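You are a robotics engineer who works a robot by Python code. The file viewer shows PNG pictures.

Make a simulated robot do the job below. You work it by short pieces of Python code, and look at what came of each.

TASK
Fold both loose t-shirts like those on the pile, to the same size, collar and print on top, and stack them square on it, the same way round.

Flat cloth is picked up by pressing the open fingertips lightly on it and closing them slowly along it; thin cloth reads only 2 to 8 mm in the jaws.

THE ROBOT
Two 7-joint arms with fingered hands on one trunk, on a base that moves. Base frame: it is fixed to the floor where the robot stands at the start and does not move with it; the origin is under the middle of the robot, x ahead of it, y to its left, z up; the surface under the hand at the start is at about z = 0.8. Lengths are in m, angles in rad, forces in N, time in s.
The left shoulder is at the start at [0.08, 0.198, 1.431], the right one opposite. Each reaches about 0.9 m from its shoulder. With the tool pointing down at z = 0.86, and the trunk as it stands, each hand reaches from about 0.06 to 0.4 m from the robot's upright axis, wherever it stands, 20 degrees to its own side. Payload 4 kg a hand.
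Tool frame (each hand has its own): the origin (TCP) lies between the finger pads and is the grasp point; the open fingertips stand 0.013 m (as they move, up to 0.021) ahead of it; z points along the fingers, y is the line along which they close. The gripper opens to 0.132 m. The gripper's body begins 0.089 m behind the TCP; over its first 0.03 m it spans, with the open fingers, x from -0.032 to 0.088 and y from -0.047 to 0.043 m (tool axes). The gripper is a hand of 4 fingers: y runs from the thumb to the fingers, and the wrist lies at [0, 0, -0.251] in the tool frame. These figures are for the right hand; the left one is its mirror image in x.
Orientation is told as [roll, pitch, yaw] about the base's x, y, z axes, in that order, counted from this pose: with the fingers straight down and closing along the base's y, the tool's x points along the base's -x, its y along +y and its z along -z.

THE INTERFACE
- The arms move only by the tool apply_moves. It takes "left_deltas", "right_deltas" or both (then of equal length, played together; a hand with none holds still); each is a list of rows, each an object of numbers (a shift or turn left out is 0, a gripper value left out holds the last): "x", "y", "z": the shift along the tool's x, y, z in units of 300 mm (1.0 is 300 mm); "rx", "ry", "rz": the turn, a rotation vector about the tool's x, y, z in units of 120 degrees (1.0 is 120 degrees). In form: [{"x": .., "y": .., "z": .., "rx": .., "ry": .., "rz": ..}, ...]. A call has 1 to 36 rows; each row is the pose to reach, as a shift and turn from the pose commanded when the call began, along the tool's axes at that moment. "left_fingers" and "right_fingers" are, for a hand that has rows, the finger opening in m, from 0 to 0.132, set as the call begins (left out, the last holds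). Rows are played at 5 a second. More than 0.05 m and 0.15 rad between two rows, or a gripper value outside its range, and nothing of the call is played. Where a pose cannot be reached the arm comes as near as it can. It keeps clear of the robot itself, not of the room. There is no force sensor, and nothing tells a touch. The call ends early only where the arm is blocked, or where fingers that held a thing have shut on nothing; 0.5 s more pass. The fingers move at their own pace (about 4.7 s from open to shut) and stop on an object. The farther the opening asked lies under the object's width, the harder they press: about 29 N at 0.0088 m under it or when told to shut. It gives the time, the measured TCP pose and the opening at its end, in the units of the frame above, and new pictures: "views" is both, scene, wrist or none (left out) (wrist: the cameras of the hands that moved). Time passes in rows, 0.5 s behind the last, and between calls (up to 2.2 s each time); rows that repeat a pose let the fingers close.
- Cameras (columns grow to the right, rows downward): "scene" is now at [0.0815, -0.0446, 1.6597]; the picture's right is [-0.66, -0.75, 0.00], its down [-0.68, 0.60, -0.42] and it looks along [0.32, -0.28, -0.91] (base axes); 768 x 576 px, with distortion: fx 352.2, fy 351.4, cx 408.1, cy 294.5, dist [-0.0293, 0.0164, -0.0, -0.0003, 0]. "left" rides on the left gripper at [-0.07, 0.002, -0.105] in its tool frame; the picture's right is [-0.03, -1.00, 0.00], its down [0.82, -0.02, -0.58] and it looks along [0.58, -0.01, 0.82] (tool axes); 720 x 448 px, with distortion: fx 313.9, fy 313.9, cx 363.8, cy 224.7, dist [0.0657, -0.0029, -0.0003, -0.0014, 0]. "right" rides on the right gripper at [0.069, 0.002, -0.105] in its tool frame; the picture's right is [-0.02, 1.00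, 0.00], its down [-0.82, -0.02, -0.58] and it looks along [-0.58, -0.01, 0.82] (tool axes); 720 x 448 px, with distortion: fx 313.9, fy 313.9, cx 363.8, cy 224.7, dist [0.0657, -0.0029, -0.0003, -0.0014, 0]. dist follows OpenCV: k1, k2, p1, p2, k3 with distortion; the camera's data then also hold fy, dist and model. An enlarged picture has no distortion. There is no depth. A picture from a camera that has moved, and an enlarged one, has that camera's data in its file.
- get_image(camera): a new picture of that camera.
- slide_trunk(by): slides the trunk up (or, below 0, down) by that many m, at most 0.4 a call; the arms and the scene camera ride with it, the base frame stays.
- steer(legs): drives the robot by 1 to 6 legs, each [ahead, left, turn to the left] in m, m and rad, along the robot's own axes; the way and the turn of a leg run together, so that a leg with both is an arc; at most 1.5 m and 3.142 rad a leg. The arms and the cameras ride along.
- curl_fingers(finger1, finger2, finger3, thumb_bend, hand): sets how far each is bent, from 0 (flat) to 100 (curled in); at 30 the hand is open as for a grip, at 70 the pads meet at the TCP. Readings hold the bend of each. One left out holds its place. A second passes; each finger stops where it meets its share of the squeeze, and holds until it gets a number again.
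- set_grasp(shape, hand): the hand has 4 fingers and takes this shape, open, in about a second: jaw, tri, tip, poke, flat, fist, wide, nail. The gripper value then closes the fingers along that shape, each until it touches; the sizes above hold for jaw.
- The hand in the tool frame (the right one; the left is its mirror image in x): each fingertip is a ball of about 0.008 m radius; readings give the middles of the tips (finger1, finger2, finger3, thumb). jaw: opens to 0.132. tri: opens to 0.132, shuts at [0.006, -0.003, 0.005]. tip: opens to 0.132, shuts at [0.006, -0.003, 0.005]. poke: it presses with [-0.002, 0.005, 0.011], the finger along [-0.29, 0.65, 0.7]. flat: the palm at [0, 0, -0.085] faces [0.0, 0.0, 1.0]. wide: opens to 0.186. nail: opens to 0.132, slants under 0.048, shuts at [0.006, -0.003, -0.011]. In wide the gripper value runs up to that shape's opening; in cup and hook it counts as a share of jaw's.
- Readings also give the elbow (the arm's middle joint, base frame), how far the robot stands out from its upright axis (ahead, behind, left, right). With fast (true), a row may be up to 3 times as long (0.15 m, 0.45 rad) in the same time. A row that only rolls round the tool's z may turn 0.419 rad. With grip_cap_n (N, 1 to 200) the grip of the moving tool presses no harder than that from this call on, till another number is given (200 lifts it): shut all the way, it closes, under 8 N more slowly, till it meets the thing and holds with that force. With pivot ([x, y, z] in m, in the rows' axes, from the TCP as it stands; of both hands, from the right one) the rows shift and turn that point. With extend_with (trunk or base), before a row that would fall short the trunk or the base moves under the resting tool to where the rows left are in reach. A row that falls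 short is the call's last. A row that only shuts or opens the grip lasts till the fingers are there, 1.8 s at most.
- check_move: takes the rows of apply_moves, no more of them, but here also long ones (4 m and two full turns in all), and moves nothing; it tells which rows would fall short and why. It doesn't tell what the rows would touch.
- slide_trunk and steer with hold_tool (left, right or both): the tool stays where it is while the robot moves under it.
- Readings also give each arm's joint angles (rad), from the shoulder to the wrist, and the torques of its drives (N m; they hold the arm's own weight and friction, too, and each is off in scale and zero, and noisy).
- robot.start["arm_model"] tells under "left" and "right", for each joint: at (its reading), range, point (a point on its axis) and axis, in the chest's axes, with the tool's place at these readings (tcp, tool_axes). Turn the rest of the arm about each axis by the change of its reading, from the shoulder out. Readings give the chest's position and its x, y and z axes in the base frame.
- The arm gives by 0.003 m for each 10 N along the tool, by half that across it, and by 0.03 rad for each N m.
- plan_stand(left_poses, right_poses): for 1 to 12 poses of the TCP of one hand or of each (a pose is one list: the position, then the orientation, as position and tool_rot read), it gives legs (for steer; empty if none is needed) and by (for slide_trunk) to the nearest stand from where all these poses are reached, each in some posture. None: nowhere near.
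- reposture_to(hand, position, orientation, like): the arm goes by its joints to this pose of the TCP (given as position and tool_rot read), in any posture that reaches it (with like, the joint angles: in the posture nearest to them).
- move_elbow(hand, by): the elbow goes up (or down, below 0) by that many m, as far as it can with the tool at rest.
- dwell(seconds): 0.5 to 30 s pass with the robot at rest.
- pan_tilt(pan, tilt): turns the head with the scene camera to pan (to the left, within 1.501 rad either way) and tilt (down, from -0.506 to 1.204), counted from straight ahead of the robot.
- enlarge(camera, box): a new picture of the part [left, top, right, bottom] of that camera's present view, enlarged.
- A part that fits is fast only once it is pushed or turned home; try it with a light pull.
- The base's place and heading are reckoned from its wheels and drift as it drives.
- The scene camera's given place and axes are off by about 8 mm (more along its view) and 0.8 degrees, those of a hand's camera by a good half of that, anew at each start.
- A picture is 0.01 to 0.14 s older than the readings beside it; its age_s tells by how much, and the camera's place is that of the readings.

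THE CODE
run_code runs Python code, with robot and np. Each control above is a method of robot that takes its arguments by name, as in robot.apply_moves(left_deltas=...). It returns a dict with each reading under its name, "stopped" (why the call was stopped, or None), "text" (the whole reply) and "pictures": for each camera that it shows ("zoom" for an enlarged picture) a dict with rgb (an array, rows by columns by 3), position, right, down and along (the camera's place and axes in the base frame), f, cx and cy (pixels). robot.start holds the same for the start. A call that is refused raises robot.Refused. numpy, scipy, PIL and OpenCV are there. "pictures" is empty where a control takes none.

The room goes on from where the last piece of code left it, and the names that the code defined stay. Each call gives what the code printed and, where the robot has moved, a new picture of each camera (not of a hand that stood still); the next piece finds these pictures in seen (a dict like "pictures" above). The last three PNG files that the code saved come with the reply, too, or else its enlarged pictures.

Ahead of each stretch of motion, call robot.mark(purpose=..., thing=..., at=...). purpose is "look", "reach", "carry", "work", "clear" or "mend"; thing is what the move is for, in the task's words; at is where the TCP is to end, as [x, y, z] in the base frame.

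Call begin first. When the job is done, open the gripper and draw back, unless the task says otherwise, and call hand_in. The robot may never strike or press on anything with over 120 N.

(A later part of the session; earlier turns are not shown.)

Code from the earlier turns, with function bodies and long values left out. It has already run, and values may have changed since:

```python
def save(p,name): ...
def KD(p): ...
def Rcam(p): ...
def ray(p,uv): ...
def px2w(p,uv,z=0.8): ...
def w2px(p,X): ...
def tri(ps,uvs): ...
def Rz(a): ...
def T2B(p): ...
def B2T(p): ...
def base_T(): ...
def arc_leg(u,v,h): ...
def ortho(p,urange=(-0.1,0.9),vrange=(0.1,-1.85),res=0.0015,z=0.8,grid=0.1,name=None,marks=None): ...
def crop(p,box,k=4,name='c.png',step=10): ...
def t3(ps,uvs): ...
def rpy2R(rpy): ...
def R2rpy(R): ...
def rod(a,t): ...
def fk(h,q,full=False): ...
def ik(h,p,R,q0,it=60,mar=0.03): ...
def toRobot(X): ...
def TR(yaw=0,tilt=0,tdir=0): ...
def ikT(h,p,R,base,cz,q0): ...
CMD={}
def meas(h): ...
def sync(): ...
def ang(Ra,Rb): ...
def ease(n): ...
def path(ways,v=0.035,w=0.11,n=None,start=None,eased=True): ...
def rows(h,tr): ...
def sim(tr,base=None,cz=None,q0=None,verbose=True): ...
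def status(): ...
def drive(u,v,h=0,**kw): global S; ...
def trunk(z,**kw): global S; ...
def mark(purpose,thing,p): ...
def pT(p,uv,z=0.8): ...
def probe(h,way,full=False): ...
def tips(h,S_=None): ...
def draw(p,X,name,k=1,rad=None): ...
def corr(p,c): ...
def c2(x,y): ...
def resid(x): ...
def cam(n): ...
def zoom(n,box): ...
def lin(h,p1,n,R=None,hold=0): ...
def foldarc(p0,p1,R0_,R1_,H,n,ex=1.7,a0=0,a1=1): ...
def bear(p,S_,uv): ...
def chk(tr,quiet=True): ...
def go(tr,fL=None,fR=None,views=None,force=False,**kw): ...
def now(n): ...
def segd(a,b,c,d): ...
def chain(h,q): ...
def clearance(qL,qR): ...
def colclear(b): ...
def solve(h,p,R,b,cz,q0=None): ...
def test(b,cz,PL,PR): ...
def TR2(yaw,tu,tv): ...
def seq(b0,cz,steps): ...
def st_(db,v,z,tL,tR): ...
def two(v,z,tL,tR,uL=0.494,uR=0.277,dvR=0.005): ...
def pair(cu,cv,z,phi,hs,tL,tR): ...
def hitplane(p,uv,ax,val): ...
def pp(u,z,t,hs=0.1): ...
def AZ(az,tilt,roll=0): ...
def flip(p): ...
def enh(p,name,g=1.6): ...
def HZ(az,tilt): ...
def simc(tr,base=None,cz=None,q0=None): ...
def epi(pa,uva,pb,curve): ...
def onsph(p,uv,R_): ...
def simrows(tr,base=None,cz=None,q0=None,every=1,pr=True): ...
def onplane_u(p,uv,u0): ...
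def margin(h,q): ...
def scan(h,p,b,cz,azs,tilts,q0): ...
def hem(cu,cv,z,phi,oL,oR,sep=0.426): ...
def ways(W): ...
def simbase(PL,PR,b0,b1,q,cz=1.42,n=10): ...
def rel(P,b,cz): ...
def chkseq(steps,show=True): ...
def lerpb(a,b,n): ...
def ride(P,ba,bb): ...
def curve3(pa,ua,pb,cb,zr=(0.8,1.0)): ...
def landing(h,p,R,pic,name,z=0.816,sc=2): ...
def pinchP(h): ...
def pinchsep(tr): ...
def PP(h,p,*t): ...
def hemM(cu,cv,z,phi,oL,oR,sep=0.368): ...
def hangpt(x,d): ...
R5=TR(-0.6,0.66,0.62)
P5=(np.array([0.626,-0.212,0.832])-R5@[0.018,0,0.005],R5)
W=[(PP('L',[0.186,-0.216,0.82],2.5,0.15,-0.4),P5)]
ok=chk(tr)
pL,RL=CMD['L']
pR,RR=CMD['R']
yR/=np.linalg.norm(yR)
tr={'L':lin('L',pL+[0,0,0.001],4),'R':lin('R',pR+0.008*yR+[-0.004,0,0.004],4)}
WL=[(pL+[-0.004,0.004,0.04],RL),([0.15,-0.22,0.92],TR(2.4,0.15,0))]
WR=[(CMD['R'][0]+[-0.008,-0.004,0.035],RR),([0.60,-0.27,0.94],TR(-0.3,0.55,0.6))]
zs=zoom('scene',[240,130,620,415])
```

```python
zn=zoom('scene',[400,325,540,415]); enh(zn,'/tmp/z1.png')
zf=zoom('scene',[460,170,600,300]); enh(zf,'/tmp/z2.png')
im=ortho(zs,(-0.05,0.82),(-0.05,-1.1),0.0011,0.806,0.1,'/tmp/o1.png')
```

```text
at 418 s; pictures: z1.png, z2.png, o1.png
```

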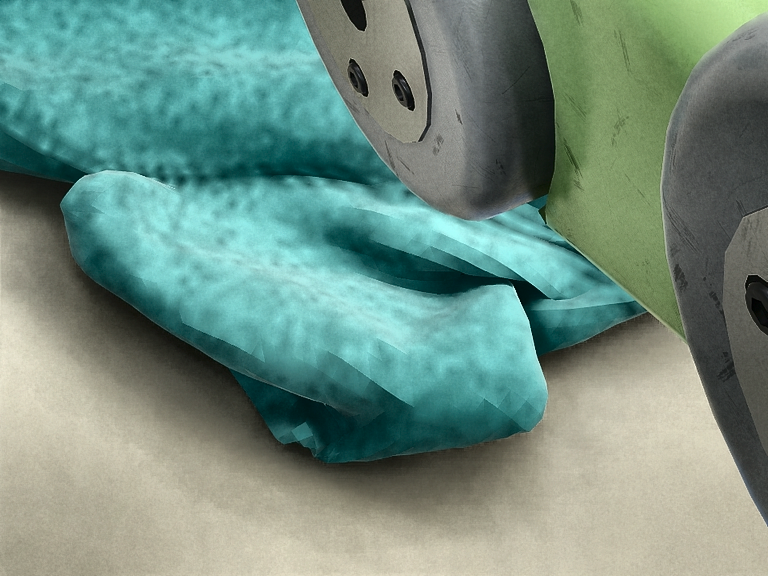

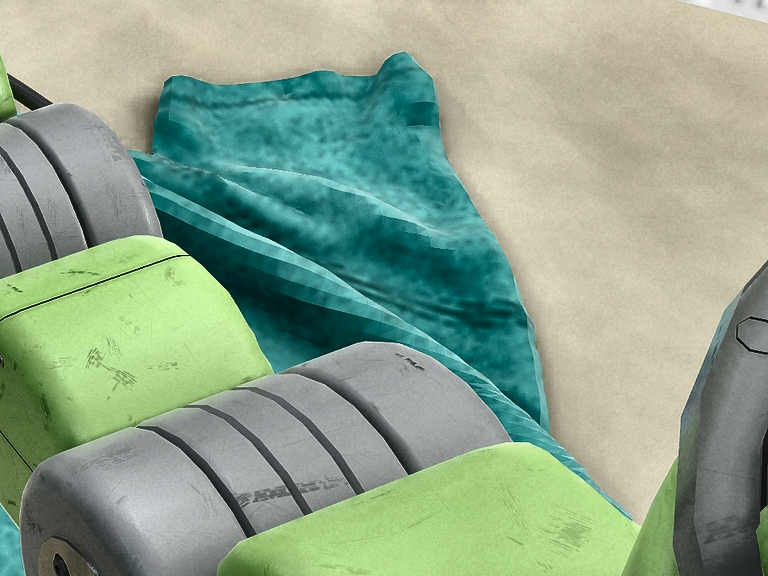

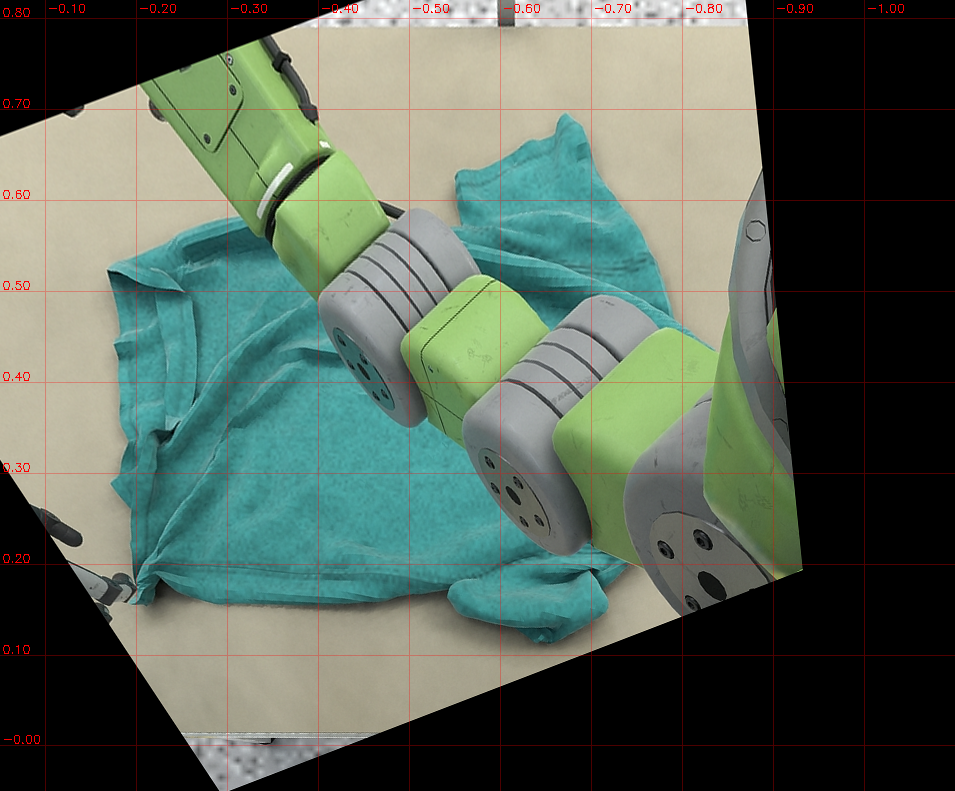

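```python
b0=tuple(base_T()); cz=1.226
for bC in [(-0.08,-0.80,0.6),(-0.085,-0.84,0.62)]:
    hov=(([0.14,-0.53,0.93],TR(1.25,0.1,0.6)),([0.63,-0.72,0.95],TR(1.9,0.15,0.3)))
    mid=(([0.16,-0.45,0.95],TR(1.7,0.15,0.5)),([0.62,-0.6,0.96],TR(0.8,0.35,0.5)))
    pin=(([0.138,-0.62,0.8135],TR(1.2)),([0.668,-0.645,0.8135],TR(2.03)))
    end=(([0.06,-0.62,0.825],TR(1.3,0.1,3.6)),([0.75,-0.66,0.825],TR(1.9,0.4,0.3)))
    chkseq([(bC,cz,mid),(bC,cz,hov),(bC,cz,pin),(bC,cz,end)])
    print([ride(CMD[h],b0,bC)[0].round(2) for h in 'LR'])
```

```text
left hand would fall short: row 1, 2 (row 1: joint 3, 6 at its end (1 is at the shoulder); short by 0.054 m and 0.227 rad; another posture of the arm reaches the last pose; with extend_with the robot looks for a place from which the rows are in reach)
1 [-0.08 -0.8   0.6 ] v -0.45 z 0.95 e 0.019 0.000 clr 0.251 mar 0.03 0.50 Rwrist [ 0.6  -0.22 -0.03] [-0.1 -0.9  1.6  1.5  1.9  2.8 -1.6] [0.  0.6 0.5 1.1 2.2 2.4 0.4]
2 [-0.08 -0.8   0.6 ] v -0.53 z 0.93 e 0.016 0.000 clr 0.230 mar 0.03 0.31 Rwrist [ 0.6  -0.32 -0.03] [-0.4 -1.1  1.6  1.6  1.8  2.8 -1.8] [ 0.2  0.5  0.8  0.8  2.1  2.6 -1. ]
3 [-0.08 -0.8   0.6 ] v -0.62 z 0.81 e 0.000 0.008 clr 0.168 mar 0.08 0.18 Rwrist [ 0.7  -0.29 -0.16] [-0.7 -0.8  1.1  1.7  1.9  2.8 -1.5] [ 0.2  1.4 -0.3  0.2  2.7  1.6 -0.5]
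4 [-0.08 -0.8   0.6 ] v -0.62 z 0.82 e 0.000 0.004 clr 0.213 mar 0.04 0.03 Rwrist [ 0.68 -0.32 -0.17] [-0.7 -1.1  1.3  1.8  1.9  2.8 -1.4] [ 0.2  1.6 -0.4  0.1  2.8  1.  -0.2]
[array([ 0.27, -0.43,  0.92]), array([ 0.7 , -0.56,  0.94])]
left hand would fall short: row 1, 2 (row 1: joint 3, 6 at its end (1 is at the shoulder); short by 0.036 m and 0.175 rad; another posture of the arm reaches the last pose; with extend_with the robot looks for a place from which the rows are in reach)
right hand would fall short: row 3, 4 (row 3: the arm is stretched; short by 0.025 m and 0.035 rad; another posture of the arm reaches the last pose; with extend_with the robot looks for a place from which the rows are in reach)
1 [-0.08 -0.84  0.62] v -0.45 z 0.95 e 0.016 0.000 clr 0.266 mar 0.03 0.58 Rwrist [ 0.63 -0.2  -0.03] [-0.1 -0.7  1.6  1.3  1.9  2.8 -1.7] [0.  0.7 0.4 1.  2.3 2.3 0.5]
2 [-0.08 -0.84  0.62] v -0.53 z 0.93 e 0.016 0.000 clr 0.251 mar 0.03 0.36 Rwrist [ 0.62 -0.31 -0.03] [-0.3 -1.   1.6  1.5  1.8  2.8 -1.9] [ 0.2  0.6  0.7  0.8  2.1  2.5 -0.9]
3 [-0.08 -0.84  0.62] v -0.62 z 0.81 e 0.000 0.025 clr 0.193 mar 0.09 0.10 Rwrist [ 0.7  -0.27 -0.15] [-0.6 -0.7  1.1  1.6  1.9  2.8 -1.6] [ 0.1  1.5 -0.3  0.1  2.7  1.5 -0.4]
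4 [-0.08 -0.84  0.62] v -0.62 z 0.82 e 0.000 0.000 clr 0.225 mar 0.03 0.10 Rwrist [ 0.69 -0.31 -0.17] [-0.5 -1.1  1.3  1.7  1.9  2.8 -1.6] [ 0.2  1.4 -0.3  0.3  2.8  1.2 -0.2]
[array([ 0.26, -0.46,  0.92]), array([ 0.69, -0.59,  0.94])]
at 418 s; pictures: scene
```

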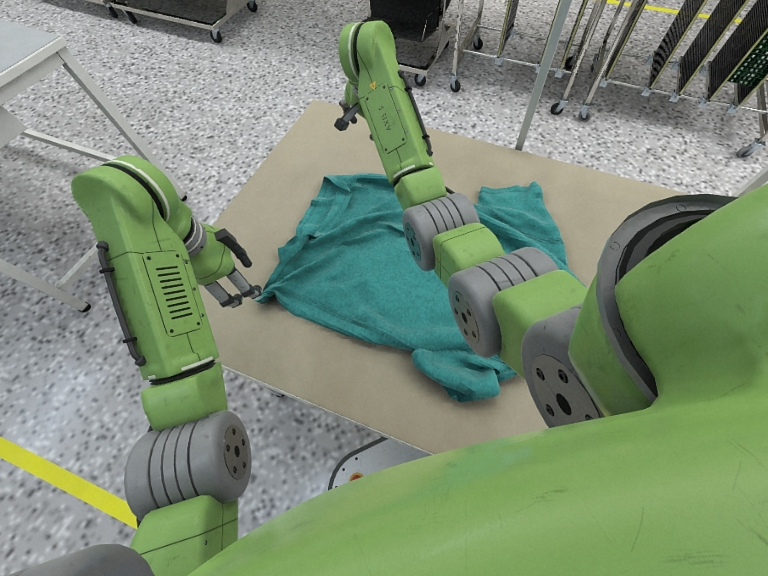

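```python
for bC in [(-0.07,-0.775,0.55),(-0.06,-0.80,0.5),(-0.085,-0.76,0.65)]:
    print('==',bC)
    mid=(([0.19,-0.49,0.93],TR(1.7,0.3,0.4)),([0.64,-0.62,0.96],TR(0.8,0.35,0.5)))
    hov=(([0.145,-0.57,0.885],TR(1.25,0.2,0.0)),([0.655,-0.69,0.92],TR(1.9,0.1,0.3)))
    pin=(([0.138,-0.62,0.8135],TR(1.2)),([0.668,-0.645,0.8135],TR(2.03,0.03,0.4)))
    end=(([0.065,-0.62,0.825],TR(1.3,0.0,3.6)),([0.75,-0.66,0.825],TR(1.9,0.4,0.25)))
    chkseq([(bC,cz,mid),(bC,cz,hov),(bC,cz,pin),(bC,cz,end)])
```

```text
== (-0.07, -0.775, 0.55)
every row is in reach
1 [-0.07 -0.78  0.55] v -0.49 z 0.93 e 0.000 0.000 clr 0.212 mar 0.12 0.48 Rwrist [ 0.6  -0.23 -0.03] [-0.4 -1.   1.5  1.7  2.1  2.5 -1.1] [0.1 0.6 0.5 1.1 2.3 2.4 0.4]
2 [-0.07 -0.78  0.55] v -0.57 z 0.89 e 0.000 0.000 clr 0.192 mar 0.04 0.45 Rwrist [ 0.64 -0.3  -0.06] [-0.6 -1.1  1.4  1.9  2.1  2.5 -1.3] [ 0.2  0.7  0.6  0.7  2.2  2.4 -0.9]
3 [-0.07 -0.78  0.55] v -0.62 z 0.81 e 0.000 0.000 clr 0.136 mar 0.20 0.32 Rwrist [ 0.69 -0.27 -0.16] [-0.8 -1.   1.3  1.6  2.1  2.6 -1.2] [ 0.1  1.   0.1  0.5  2.5  1.9 -0.6]
4 [-0.07 -0.78  0.55] v -0.62 z 0.82 e 0.000 0.000 clr 0.169 mar 0.04 0.22 Rwrist [ 0.67 -0.3  -0.17] [-0.9 -1.1  1.1  2.   2.   2.6 -1.1] [ 0.2  0.9  0.1  0.7  2.6  1.5 -0.4]
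== (-0.06, -0.8, 0.5)
every row is in reach
1 [-0.06 -0.8   0.5 ] v -0.49 z 0.93 e 0.000 0.000 clr 0.228 mar 0.09 0.54 Rwrist [ 0.61 -0.18 -0.03] [-0.2 -1.1  1.5  1.8  2.1  2.5 -1.2] [-0.   0.6  0.5  1.1  2.3  2.3  0.4]
2 [-0.06 -0.8   0.5 ] v -0.57 z 0.89 e 0.000 0.000 clr 0.217 mar 0.05 0.49 Rwrist [ 0.66 -0.24 -0.06] [-0.4 -1.1  1.3  2.   2.1  2.6 -1.5] [ 0.1  0.7  0.5  0.7  2.2  2.4 -0.8]
3 [-0.06 -0.8   0.5 ] v -0.62 z 0.81 e 0.000 0.001 clr 0.172 mar 0.18 0.23 Rwrist [ 0.7  -0.21 -0.16] [-0.6 -1.   1.2  1.8  2.1  2.6 -1.3] [ 0.   1.3 -0.2  0.3  2.6  1.7 -0.5]
4 [-0.06 -0.8   0.5 ] v -0.62 z 0.82 e 0.000 0.000 clr 0.198 mar 0.04 0.22 Rwrist [ 0.68 -0.24 -0.17] [-0.7 -1.1  1.   2.1  2.   2.7 -1.2] [ 0.1  1.  -0.1  0.7  2.6  1.5 -0.3]
== (-0.085, -0.76, 0.65)
every row is in reach
1 [-0.08 -0.76  0.65] v -0.49 z 0.93 e 0.000 0.000 clr 0.194 mar 0.08 0.44 Rwrist [ 0.58 -0.31 -0.03] [-0.5 -0.9  1.6  1.5  2.1  2.5 -1. ] [0.2 0.5 0.5 1.2 2.2 2.4 0.3]
2 [-0.08 -0.76  0.65] v -0.57 z 0.89 e 0.000 0.000 clr 0.167 mar 0.09 0.43 Rwrist [ 0.61 -0.38 -0.06] [-0.7 -1.1  1.5  1.7  2.2  2.4 -1.2] [ 0.3  0.6  0.7  0.7  2.2  2.4 -1. ]
3 [-0.08 -0.76  0.65] v -0.62 z 0.81 e 0.000 0.000 clr 0.110 mar 0.23 0.36 Rwrist [ 0.66 -0.36 -0.16] [-0.9 -0.9  1.4  1.4  2.2  2.5 -1.1] [ 0.3  0.9  0.2  0.6  2.5  2.  -0.7]
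4 [-0.08 -0.76  0.65] v -0.62 z 0.82 e 0.000 0.000 clr 0.143 mar 0.03 0.21 Rwrist [ 0.64 -0.39 -0.17] [-1.  -1.1  1.3  1.7  2.1  2.5 -1. ] [ 0.3  0.8  0.1  0.8  2.6  1.6 -0.5]
at 418 s; pictures: scene
```

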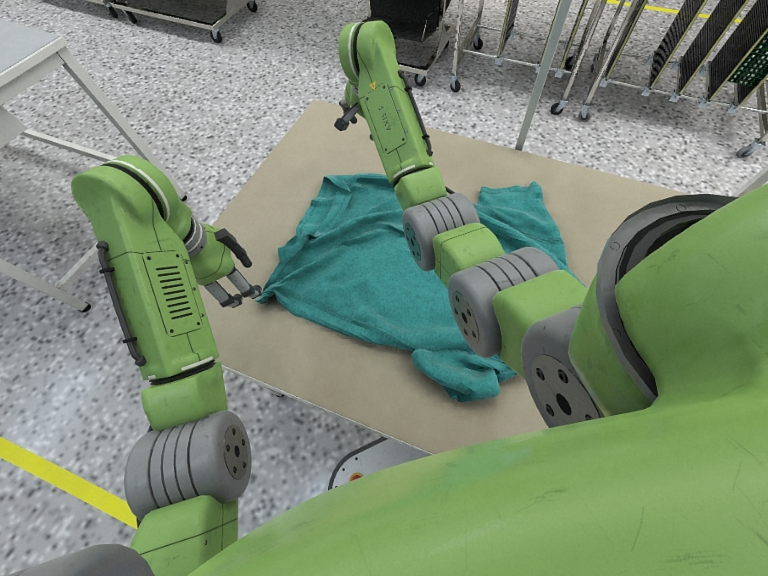

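```python
b0=tuple(base_T()); bC=(-0.075,-0.775,0.57)
hov=(([0.15,-0.555,0.895],TR(1.25,0.2,0.0)),([0.65,-0.705,0.93],TR(1.95,0.1,0.3)))
pre=[ride(h,bC,b0) for h in hov]; print([p[0].round(3) for p in pre])
mR=(np.array(CMD['R'][0])*0.5+pre[1][0]*0.5+[0,0,0.01],TR(0.95,0.33,0.6)); mL=(np.array(CMD['L'][0])*0.5+pre[0][0]*0.5+[0.01,0,0.005],TR(1.95,0.25,0.3))
tr=path({'L':[mL,pre[0]],'R':[mR,pre[1]]},v=0.04,w=0.14); simc(tr)
mark('reach','teal t-shirt: its two sleeves, to pull it flat',[0.668,-0.645,0.8135])
r=go(tr,fL=0.045,fR=0.04)
r=drive(*bC); status()
```

```text
[array([ 0.049, -0.391,  0.895]), array([ 0.57 , -0.423,  0.93 ])]
n 22 err L 0.000 R 0.000 dq 0.07 0.18 clear 0.204 maxsep 0.523 [-0.52 -1.12  1.47  1.79  2.16  2.51 -1.35] [ 0.23  0.62  0.68  0.7   2.19  2.46 -1.  ]
t 425.2 base [-0.072 -0.78   0.578] chest 1.2284 stopped None
L [ 0.1503 -0.5557  0.8946] err [0. 0. 0.] 0.000 w 0.0452 tipz [0.0047, 0.0052, 0.0043, 0.005] q [-0.511, -1.077, 1.395, 1.847, 2.114, 2.573, -1.417]
R [ 0.6506 -0.7045  0.9305] err [0. 0. 0.] 0.000 w 0.04 tipz [0.0049, 0.0052, 0.0047, 0.0044] q [0.227, 0.583, 0.784, 0.627, 2.208, 2.429, -0.967]
at 425 s; pictures: scene, right, left
```

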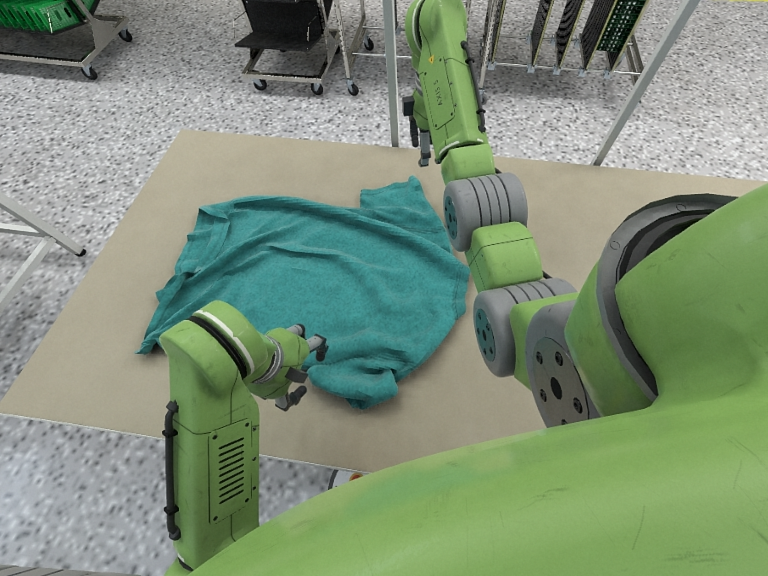

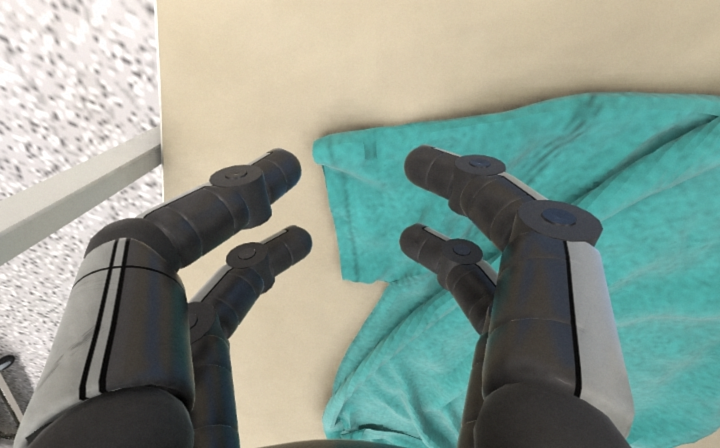

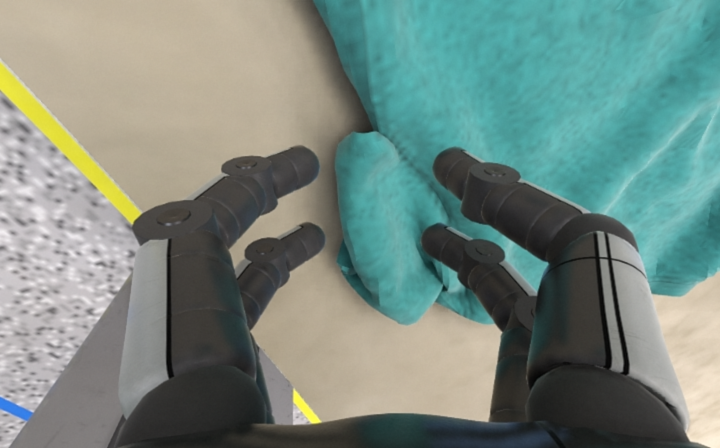

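```python
zs=zoom('scene',[120,140,500,425]); im=ortho(zs,(-0.02,0.8),(-0.08,-1.0),0.001,0.806,0.1,'/tmp/o1.png')
zl=zoom('left',[290,110,520,340]); enh(zl,'/tmp/z2.png')
zn=zoom('scene',[290,330,430,420]); enh(zn,'/tmp/z3.png')
```

```text
at 425 s; pictures: o1.png, z2.png, z3.png
```

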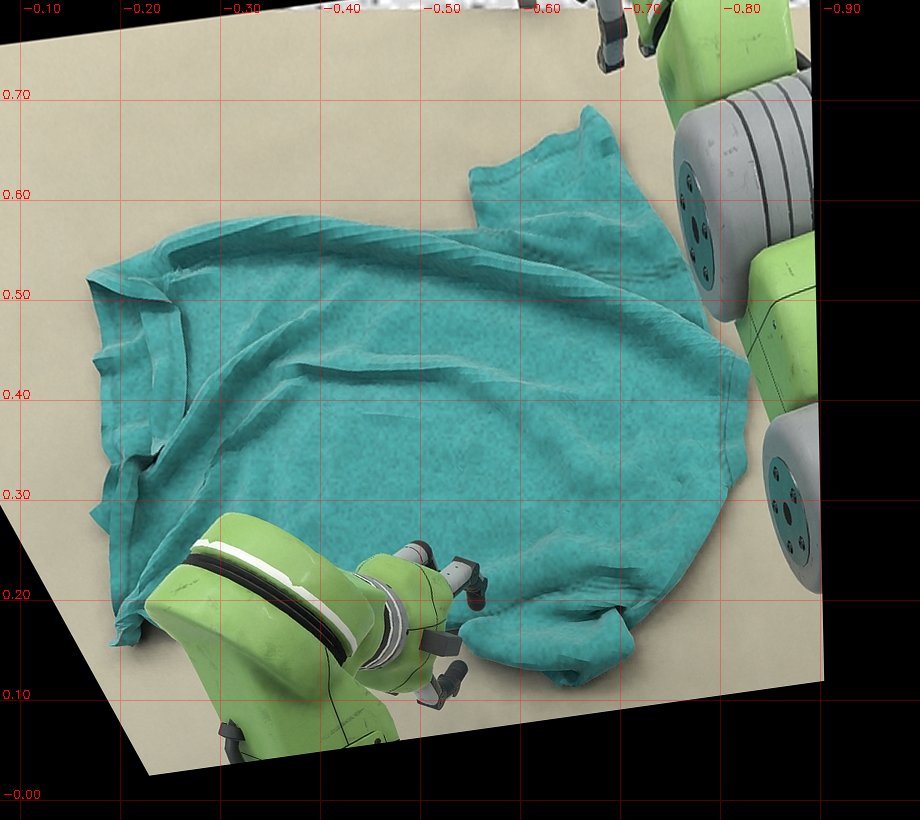

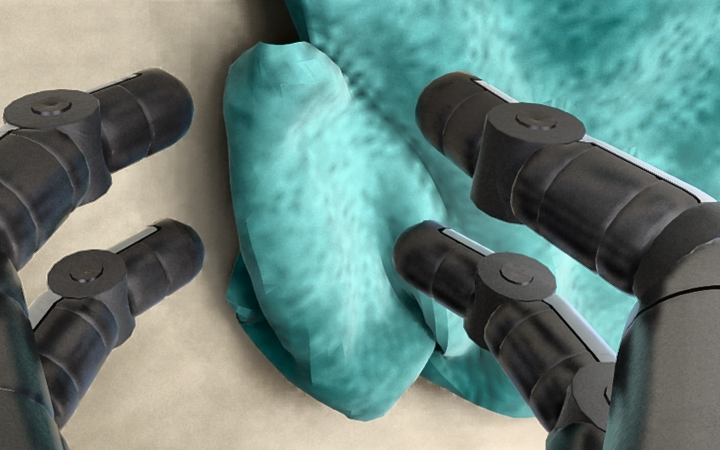

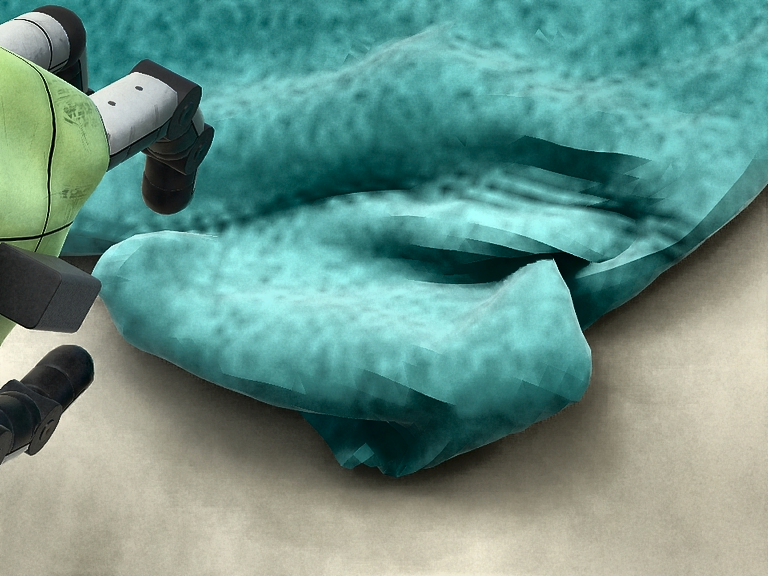

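```python
pr=now('right'); pl=now('left')
for uv in [(314,148),(322,137),(325,170),(332,210),(340,250),(343,279)]: print('R',uv,[np.ravel(pT(pr,uv,z))[:2].round(3).tolist() for z in (0.803,0.82)])
for uv in [(226,300),(240,255),(250,340),(300,395),(360,420),(225,120),(232,200)]: print('L',uv,[np.ravel(pT(zl,uv,z))[:2].round(3).tolist() for z in (0.803,0.825)])
print(t3([zn,zl],[(345,467),(226,305)]), t3([zn,zl],[(400,477),(250,340)]), t3([zn,zl],[(590,385),(362,420)]))
RpL=TR(1.45); PpL=np.array([0.136,-0.647,0.8135]); RpR=TR(2.0); PpR=np.array([0.659,-0.645,0.8135])
zr=zoom('right',[240,90,480,300])
landing('L',PpL,RpL,zl,'/tmp/l.png',z=0.808,sc=1); landing('R',PpR,RpR,zr,'/tmp/r.png',z=0.805,sc=1);
```

```text
R (314, 148) [[0.687, -0.665], [0.685, -0.673]]
R (322, 137) [[0.684, -0.676], [0.682, -0.684]]
R (325, 170) [[0.674, -0.651], [0.673, -0.66]]
R (332, 210) [[0.657, -0.615], [0.657, -0.627]]
R (340, 250) [[0.636, -0.574], [0.638, -0.589]]
R (343, 279) [[0.621, -0.538], [0.623, -0.555]]
L (226, 300) [[0.112, -0.645], [0.115, -0.628]]
L (240, 255) [[0.124, -0.627], [0.127, -0.611]]
L (250, 340) [[0.113, -0.67], [0.117, -0.65]]
L (300, 395) [[0.123, -0.714], [0.126, -0.689]]
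L (360, 420) [[0.145, -0.747], [0.145, -0.718]]
L (225, 120) [[0.139, -0.572], [0.14, -0.562]]
L (232, 200) [[0.13, -0.602], [0.132, -0.59]]
(array([ 0.1126, -0.6397,  0.8131]), [[-0.1, 0.7], [0.6, 0.0]]) (array([ 0.1136, -0.6589,  0.815 ]), [[2.5, -4.8], [-4.0, 0.4]]) (array([ 0.1466, -0.7159,  0.8273]), [[-0.3, 1.8], [1.3, -0.1]])
at 425 s; pictures: l.png, r.png
```

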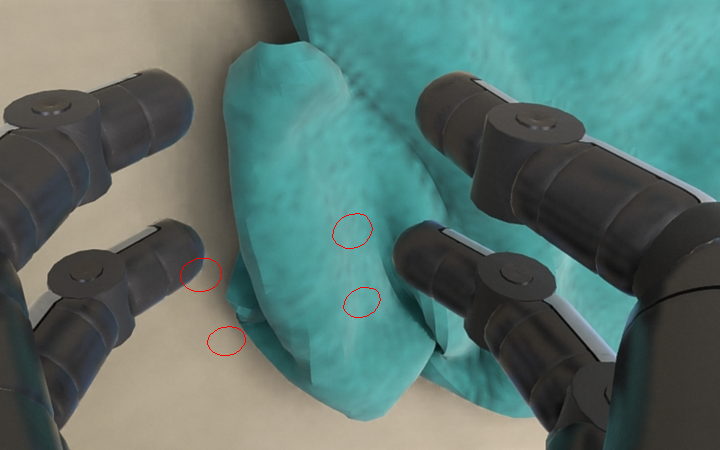

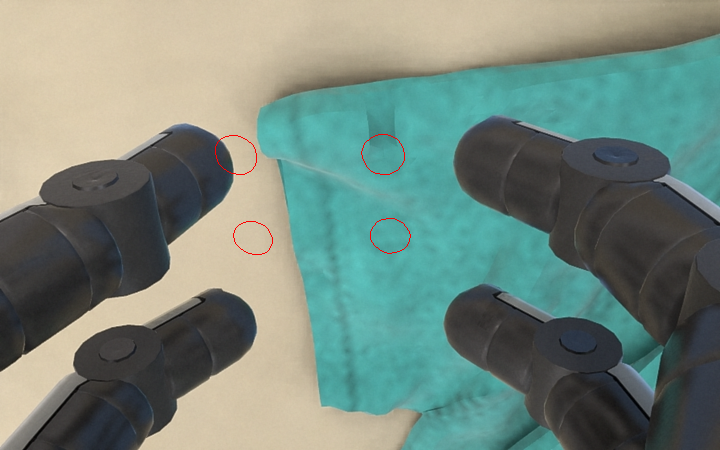

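```python
RpL=TR(1.47); PpL=np.array([0.1275,-0.647,0.8135]); RpR=TR(2.0); PpR=np.array([0.661,-0.643,0.813])
WL=[(PpL+[0.004,0.025,0.065],TR(1.42,0.08,0)),(PpL+[0,0,0.03],RpL),(PpL,RpL)]
WR=[(PpR+[-0.002,-0.02,0.065],TR(2.0,0.03,0.3)),(PpR+[0,0,0.03],RpR),(PpR,RpR)]
tr=path({'L':WL,'R':WR},v=0.018,w=0.08); simc(tr)
r=go(tr,fL=0.036,fR=0.04); status()
nL=np.array([np.sin(1.47),-np.cos(1.47),0]); nR=np.array([-np.sin(2.0),np.cos(2.0),0])
r=go({'L':lin('L',PpL+0.006*nL,7,hold=1),'R':lin('R',PpR+0.013*nR,7,hold=1)},fL=0,fR=0); status()
enh(zoom('left',[260,90,480,290]),'/tmp/z1.png'); enh(zoom('right',[250,90,470,290]),'/tmp/z2.png')
```

```text
n 8 err L 0.000 R 0.000 dq 0.11 0.12 clear 0.110 maxsep 0.534 [-0.88 -0.84  1.17  1.68  2.01  2.68 -0.93] [ 0.14  1.05  0.08  0.42  2.54  1.88 -0.6 ]
t 427.3 base [-0.071 -0.78   0.578] chest 1.2287 stopped None
L [ 0.1278 -0.647   0.8167] err [0.3 0.  3.2] 0.010 w 0.0362 tipz [0.0053, 0.0049, 0.0052, 0.0051] q [-0.892, -0.852, 1.162, 1.705, 2.007, 2.677, -0.915]
R [ 0.6612 -0.6419  0.8158] err [0.2 1.1 2.8] 0.003 w 0.0402 tipz [0.0049, 0.0052, 0.0047, 0.0044] q [0.14, 1.019, 0.117, 0.44, 2.524, 1.913, -0.614]
t 429.5 base [-0.071 -0.78   0.578] chest 1.2285 stopped None
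L [ 0.1341 -0.6476  0.8174] err [0.6 0.  3.9] 0.013 w 0.0 tipz [0.0072, 0.0057, 0.0043, 0.0057] q [-0.887, -0.834, 1.175, 1.679, 2.004, 2.683, -0.925]
R [ 0.6497 -0.6469  0.8173] err [0.6 1.5 4.3] 0.005 w 0.0 tipz [0.0053, 0.007, 0.0072, 0.0056] q [0.14, 0.871, 0.251, 0.529, 2.47, 2.019, -0.668]
at 430 s; pictures: scene, right, left, z1.png, z2.png
```

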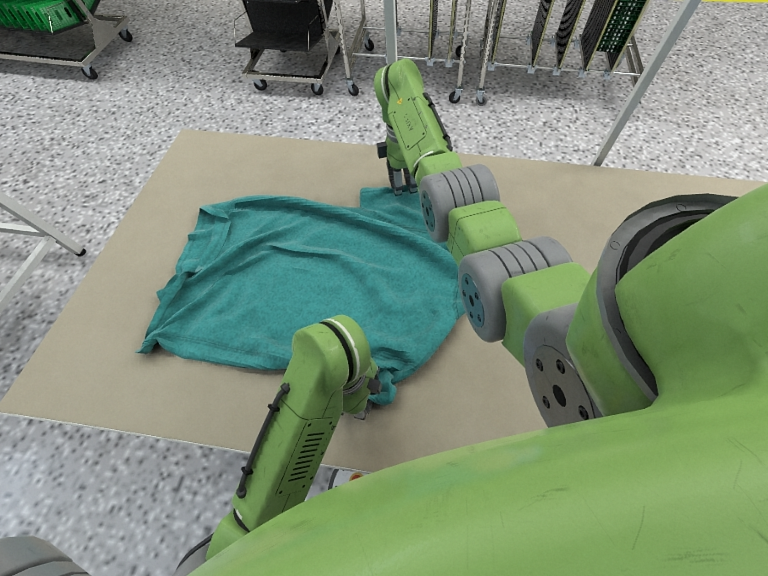

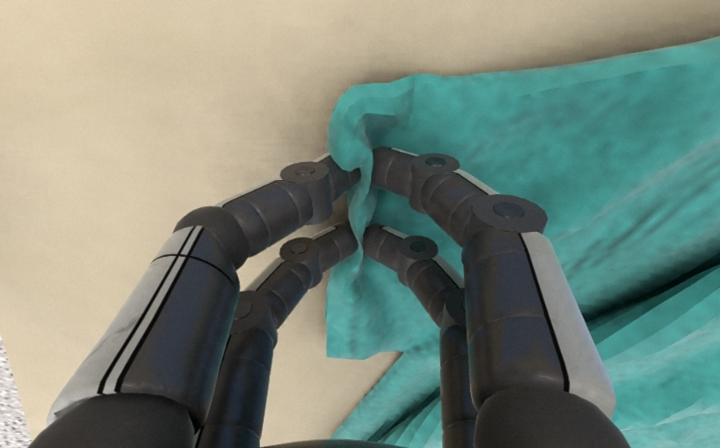

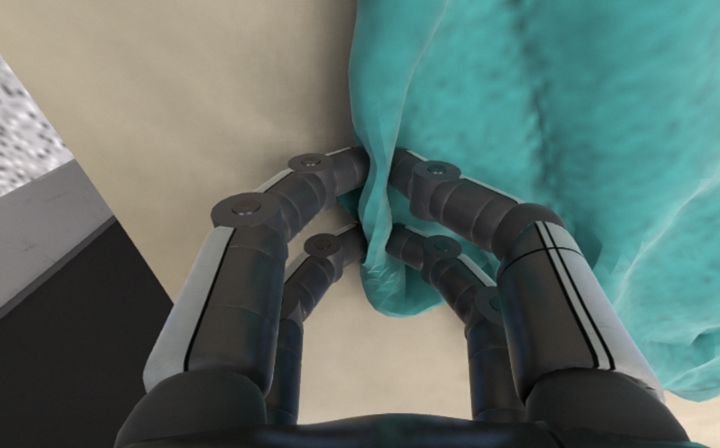

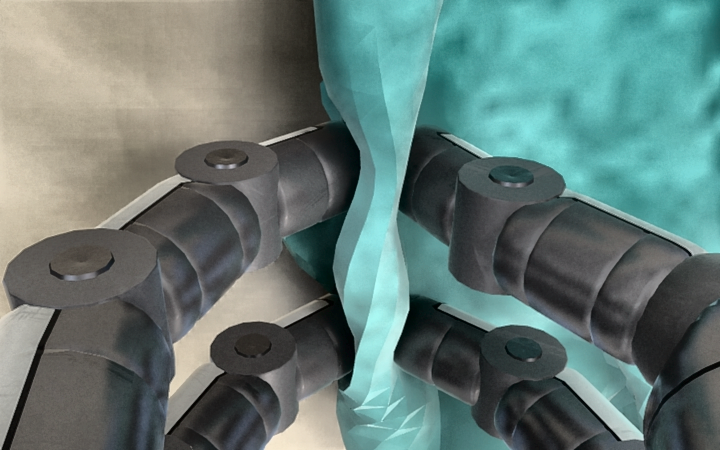

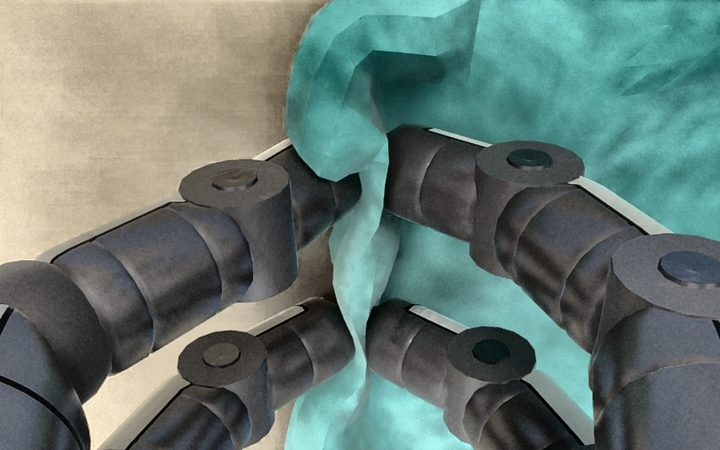

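```python
WL=[([0.122,-0.65,0.832],TR(1.5,0.0,0)),([0.082,-0.66,0.835],TR(1.57,0.0,0))]
WR=[([0.668,-0.65,0.832],TR(1.97,0.1,0.3)),([0.715,-0.662,0.835],TR(1.9,0.28,0.25))]
tr=path({'L':WL,'R':WR},v=0.011,w=0.05); simc(tr)
mark('work','teal t-shirt: pull it flat by its sleeves',WR[-1][0])
r=go(tr); status()
zs=zoom('scene',[120,140,500,425]); im=ortho(zs,(-0.02,0.8),(-0.08,-1.0),0.001,0.806,0.1,'/tmp/o1.png')
```

```text
n 7 err L 0.000 R 0.000 dq 0.04 0.06 clear 0.107 maxsep 0.633 [-1.   -1.    1.2   1.84  1.92  2.78 -0.8 ] [ 0.19  0.8   0.25  0.69  2.56  1.77 -0.49]
t 432.9 base [-0.071 -0.78   0.578] chest 1.2284 stopped None
L [ 0.0818 -0.6593  0.8353] err [-0.2  0.7  0.3] 0.003 w 0.0 tipz [0.0072, 0.0057, 0.0043, 0.0057] q [-1.014, -1.005, 1.192, 1.857, 1.916, 2.784, -0.782]
R [ 0.7147 -0.6614  0.835 ] err [-0.3  0.6  0. ] 0.005 w 0.0 tipz [0.0046, 0.0067, 0.006, 0.0061] q [0.185, 0.773, 0.276, 0.712, 2.546, 1.784, -0.504]
at 433 s; pictures: scene, right, left, o1.png
```

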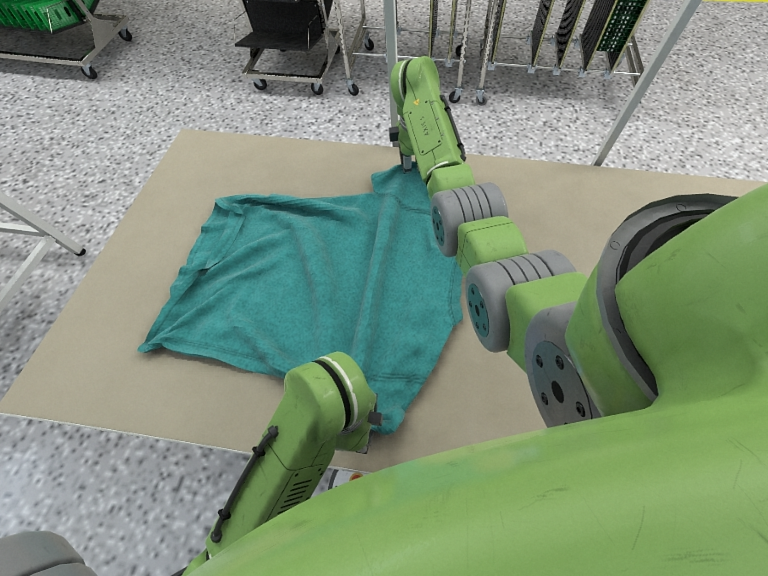

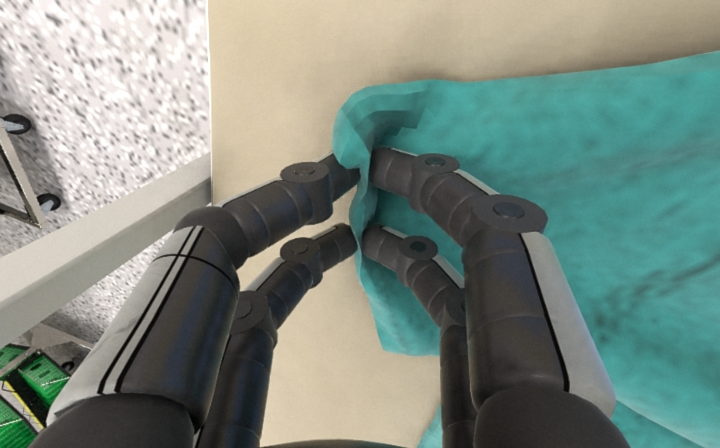

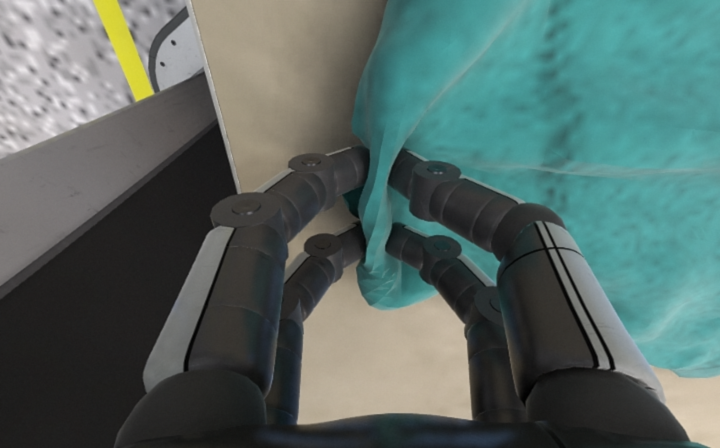

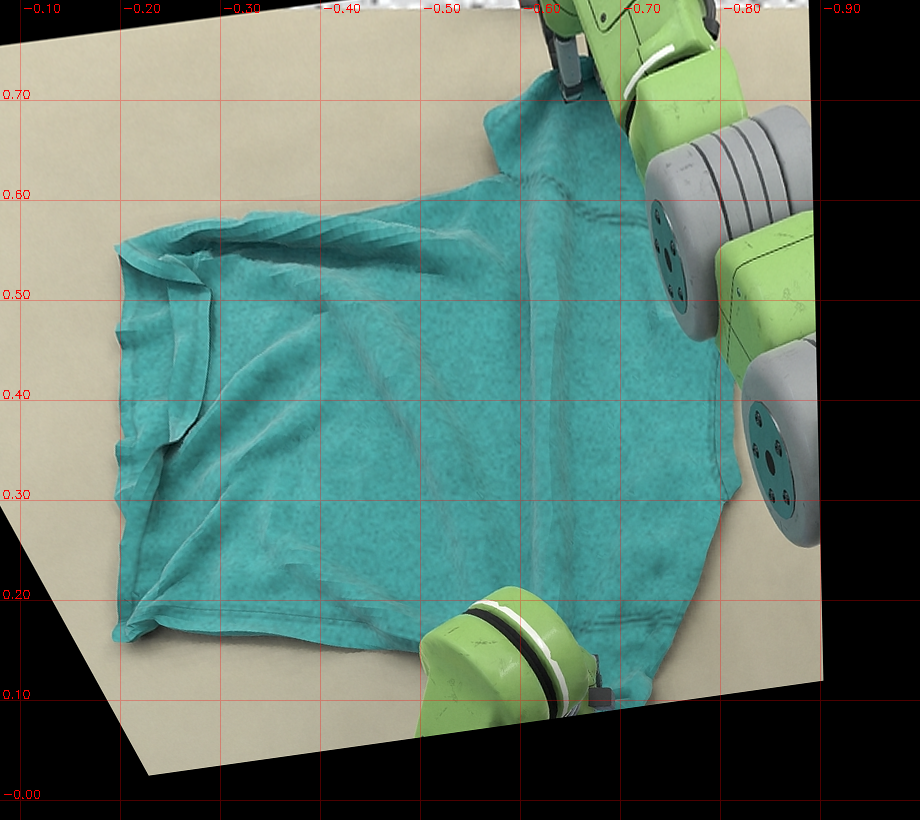

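```python
RL=CMD['L'][1]; RR=CMD['R'][1]
r=go({'L':lin('L',[0.083,-0.661,0.819],2),'R':lin('R',[0.713,-0.663,0.826],2)})
mark('clear','teal t-shirt',[0.70,-0.66,0.9])
tL=lin('L',[0.070,-0.661,0.822],4)+[(np.array([0.070,-0.661,z]),RL) for z in (0.835,0.855,0.872)]
tR=lin('R',[0.725,-0.662,0.829],4)+[(np.array([0.725-0.1*(z-0.829),-0.662,z]),RR) for z in (0.842,0.862,0.885)]
tL[-1]=(tL[-1][0],TR(1.57,0.12,-0.3)); tL[-2]=(tL[-2][0],TR(1.57,0.05,-0.3))
r=go({'L':tL,'R':tR},fL=0.042,fR=0.04); status()
zs=zoom('scene',[120,140,500,440]); im=ortho(zs,(-0.02,0.8),(-0.08,-1.0),0.001,0.806,0.1,'/tmp/o1.png')
```

```text
t 436.7 base [-0.071 -0.78   0.578] chest 1.2284 stopped None
L [ 0.0699 -0.6596  0.8717] err [-0.1  1.4 -0.3] 0.002 w 0.0412 tipz [0.0046, 0.0053, 0.0049, 0.0049] q [-1.07, -1.08, 1.145, 2.087, 1.909, 2.763, -0.721]
R [ 0.7192 -0.6614  0.885 ] err [-0.2  0.6  0. ] 0.005 w 0.0412 tipz [0.0052, 0.0053, 0.0054, 0.005] q [0.187, 0.801, 0.349, 0.707, 2.48, 1.92, -0.567]
at 437 s; pictures: scene, right, left, o1.png
```

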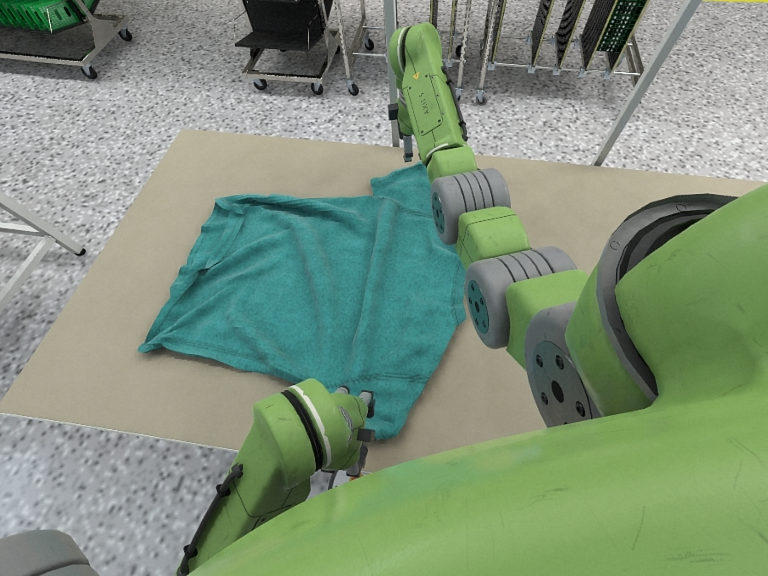

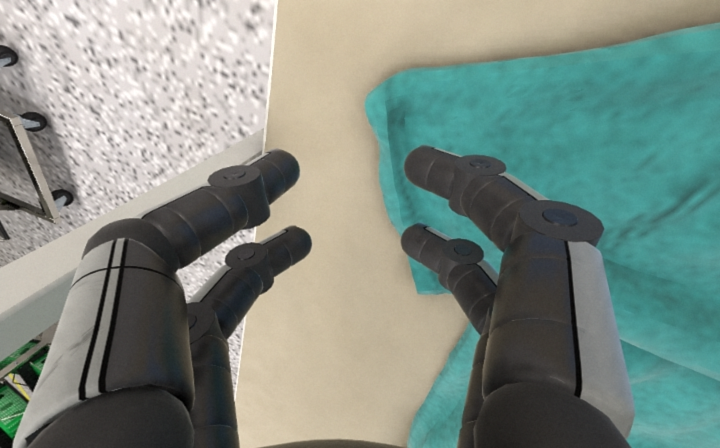

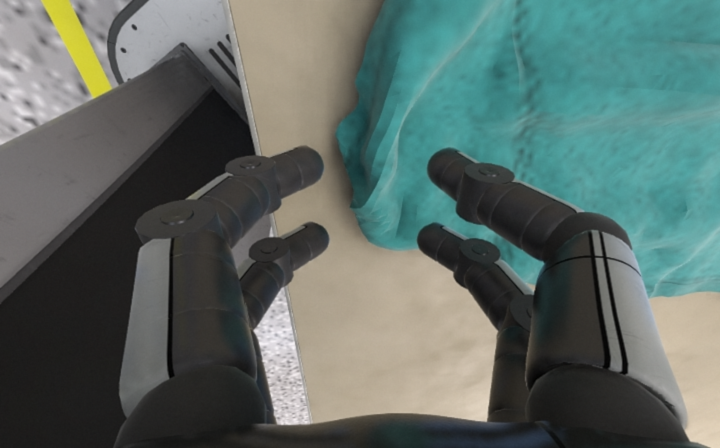

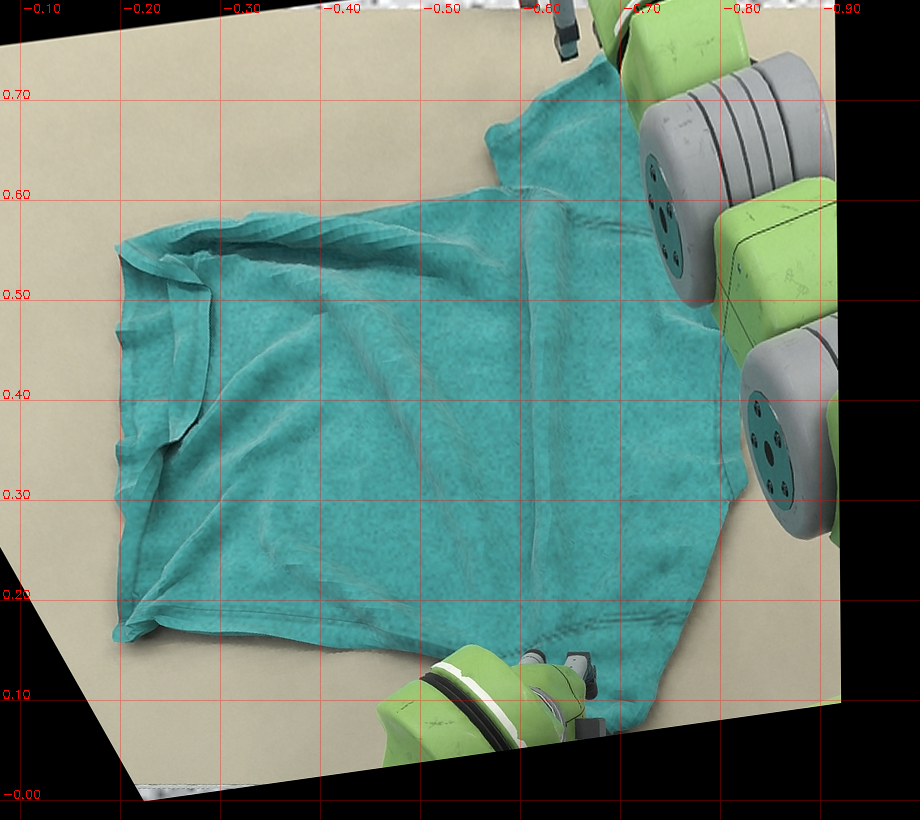

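```python
b0=tuple(base_T()); cz=1.2285
for bH in [(-0.055,-0.48,0.42),(-0.08,-0.47,0.55)]:
    hov=(([0.175,-0.215,0.885],TR(2.24,0.2,0.3)),([0.53,-0.235,0.90],TR(0.97,0.05,0.7)))
    pin=(([0.16,-0.195,0.8135],TR(2.24)),([0.553,-0.2,0.8135],TR(0.97,0.03,0.8)))
    end=(([0.135,-0.16,0.825],TR(2.24)),([0.615,-0.16,0.828],TR(0.97,0.3,0.7)))
    chkseq([(bH,cz,hov),(bH,cz,pin),(bH,cz,end)])
```

```text
every row is in reach
1 [-0.06 -0.48  0.42] v -0.21 z 0.89 e 0.000 0.000 clr 0.154 mar 0.12 0.38 Rwrist [ 0.62 -0.02 -0.08] [-0.2 -1.   1.2  2.   1.9  2.7 -0.7] [-0.3  0.7  0.4  0.8  2.2  2.5  0.4]
2 [-0.06 -0.48  0.42] v -0.20 z 0.81 e 0.000 0.000 clr 0.161 mar 0.15 0.32 Rwrist [ 0.66  0.01 -0.16] [-0.1 -0.9  1.1  1.8  2.   2.7 -0.8] [-0.3  1.1 -0.1  0.6  2.5  1.9  0.8]
3 [-0.06 -0.48  0.42] v -0.16 z 0.82 e 0.000 0.000 clr 0.208 mar 0.15 0.15 Rwrist [ 0.67 -0.   -0.16] [ 0.1 -1.   1.2  1.8  2.   2.7 -1. ] [-0.3  1.2 -0.2  0.5  2.7  1.5  0.9]
every row is in reach
1 [-0.08 -0.47  0.55] v -0.21 z 0.89 e 0.000 0.000 clr 0.138 mar 0.10 0.31 Rwrist [ 0.63 -0.12 -0.08] [-0.4 -0.8  1.2  1.8  1.9  2.8 -0.7] [-0.1  0.6  0.5  0.9  2.1  2.5  0.3]
2 [-0.08 -0.47  0.55] v -0.20 z 0.81 e 0.000 0.000 clr 0.145 mar 0.12 0.39 Rwrist [ 0.67 -0.1  -0.16] [-0.3 -0.7  1.1  1.6  2.   2.7 -0.7] [-0.2  0.9  0.   0.7  2.5  2.   0.6]
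3 [-0.08 -0.47  0.55] v -0.16 z 0.82 e 0.000 0.000 clr 0.192 mar 0.12 0.20 Rwrist [ 0.68 -0.11 -0.16] [-0.2 -0.8  1.2  1.6  2.   2.7 -0.9] [-0.1  1.  -0.   0.7  2.7  1.6  0.8]
at 437 s; pictures: scene
```

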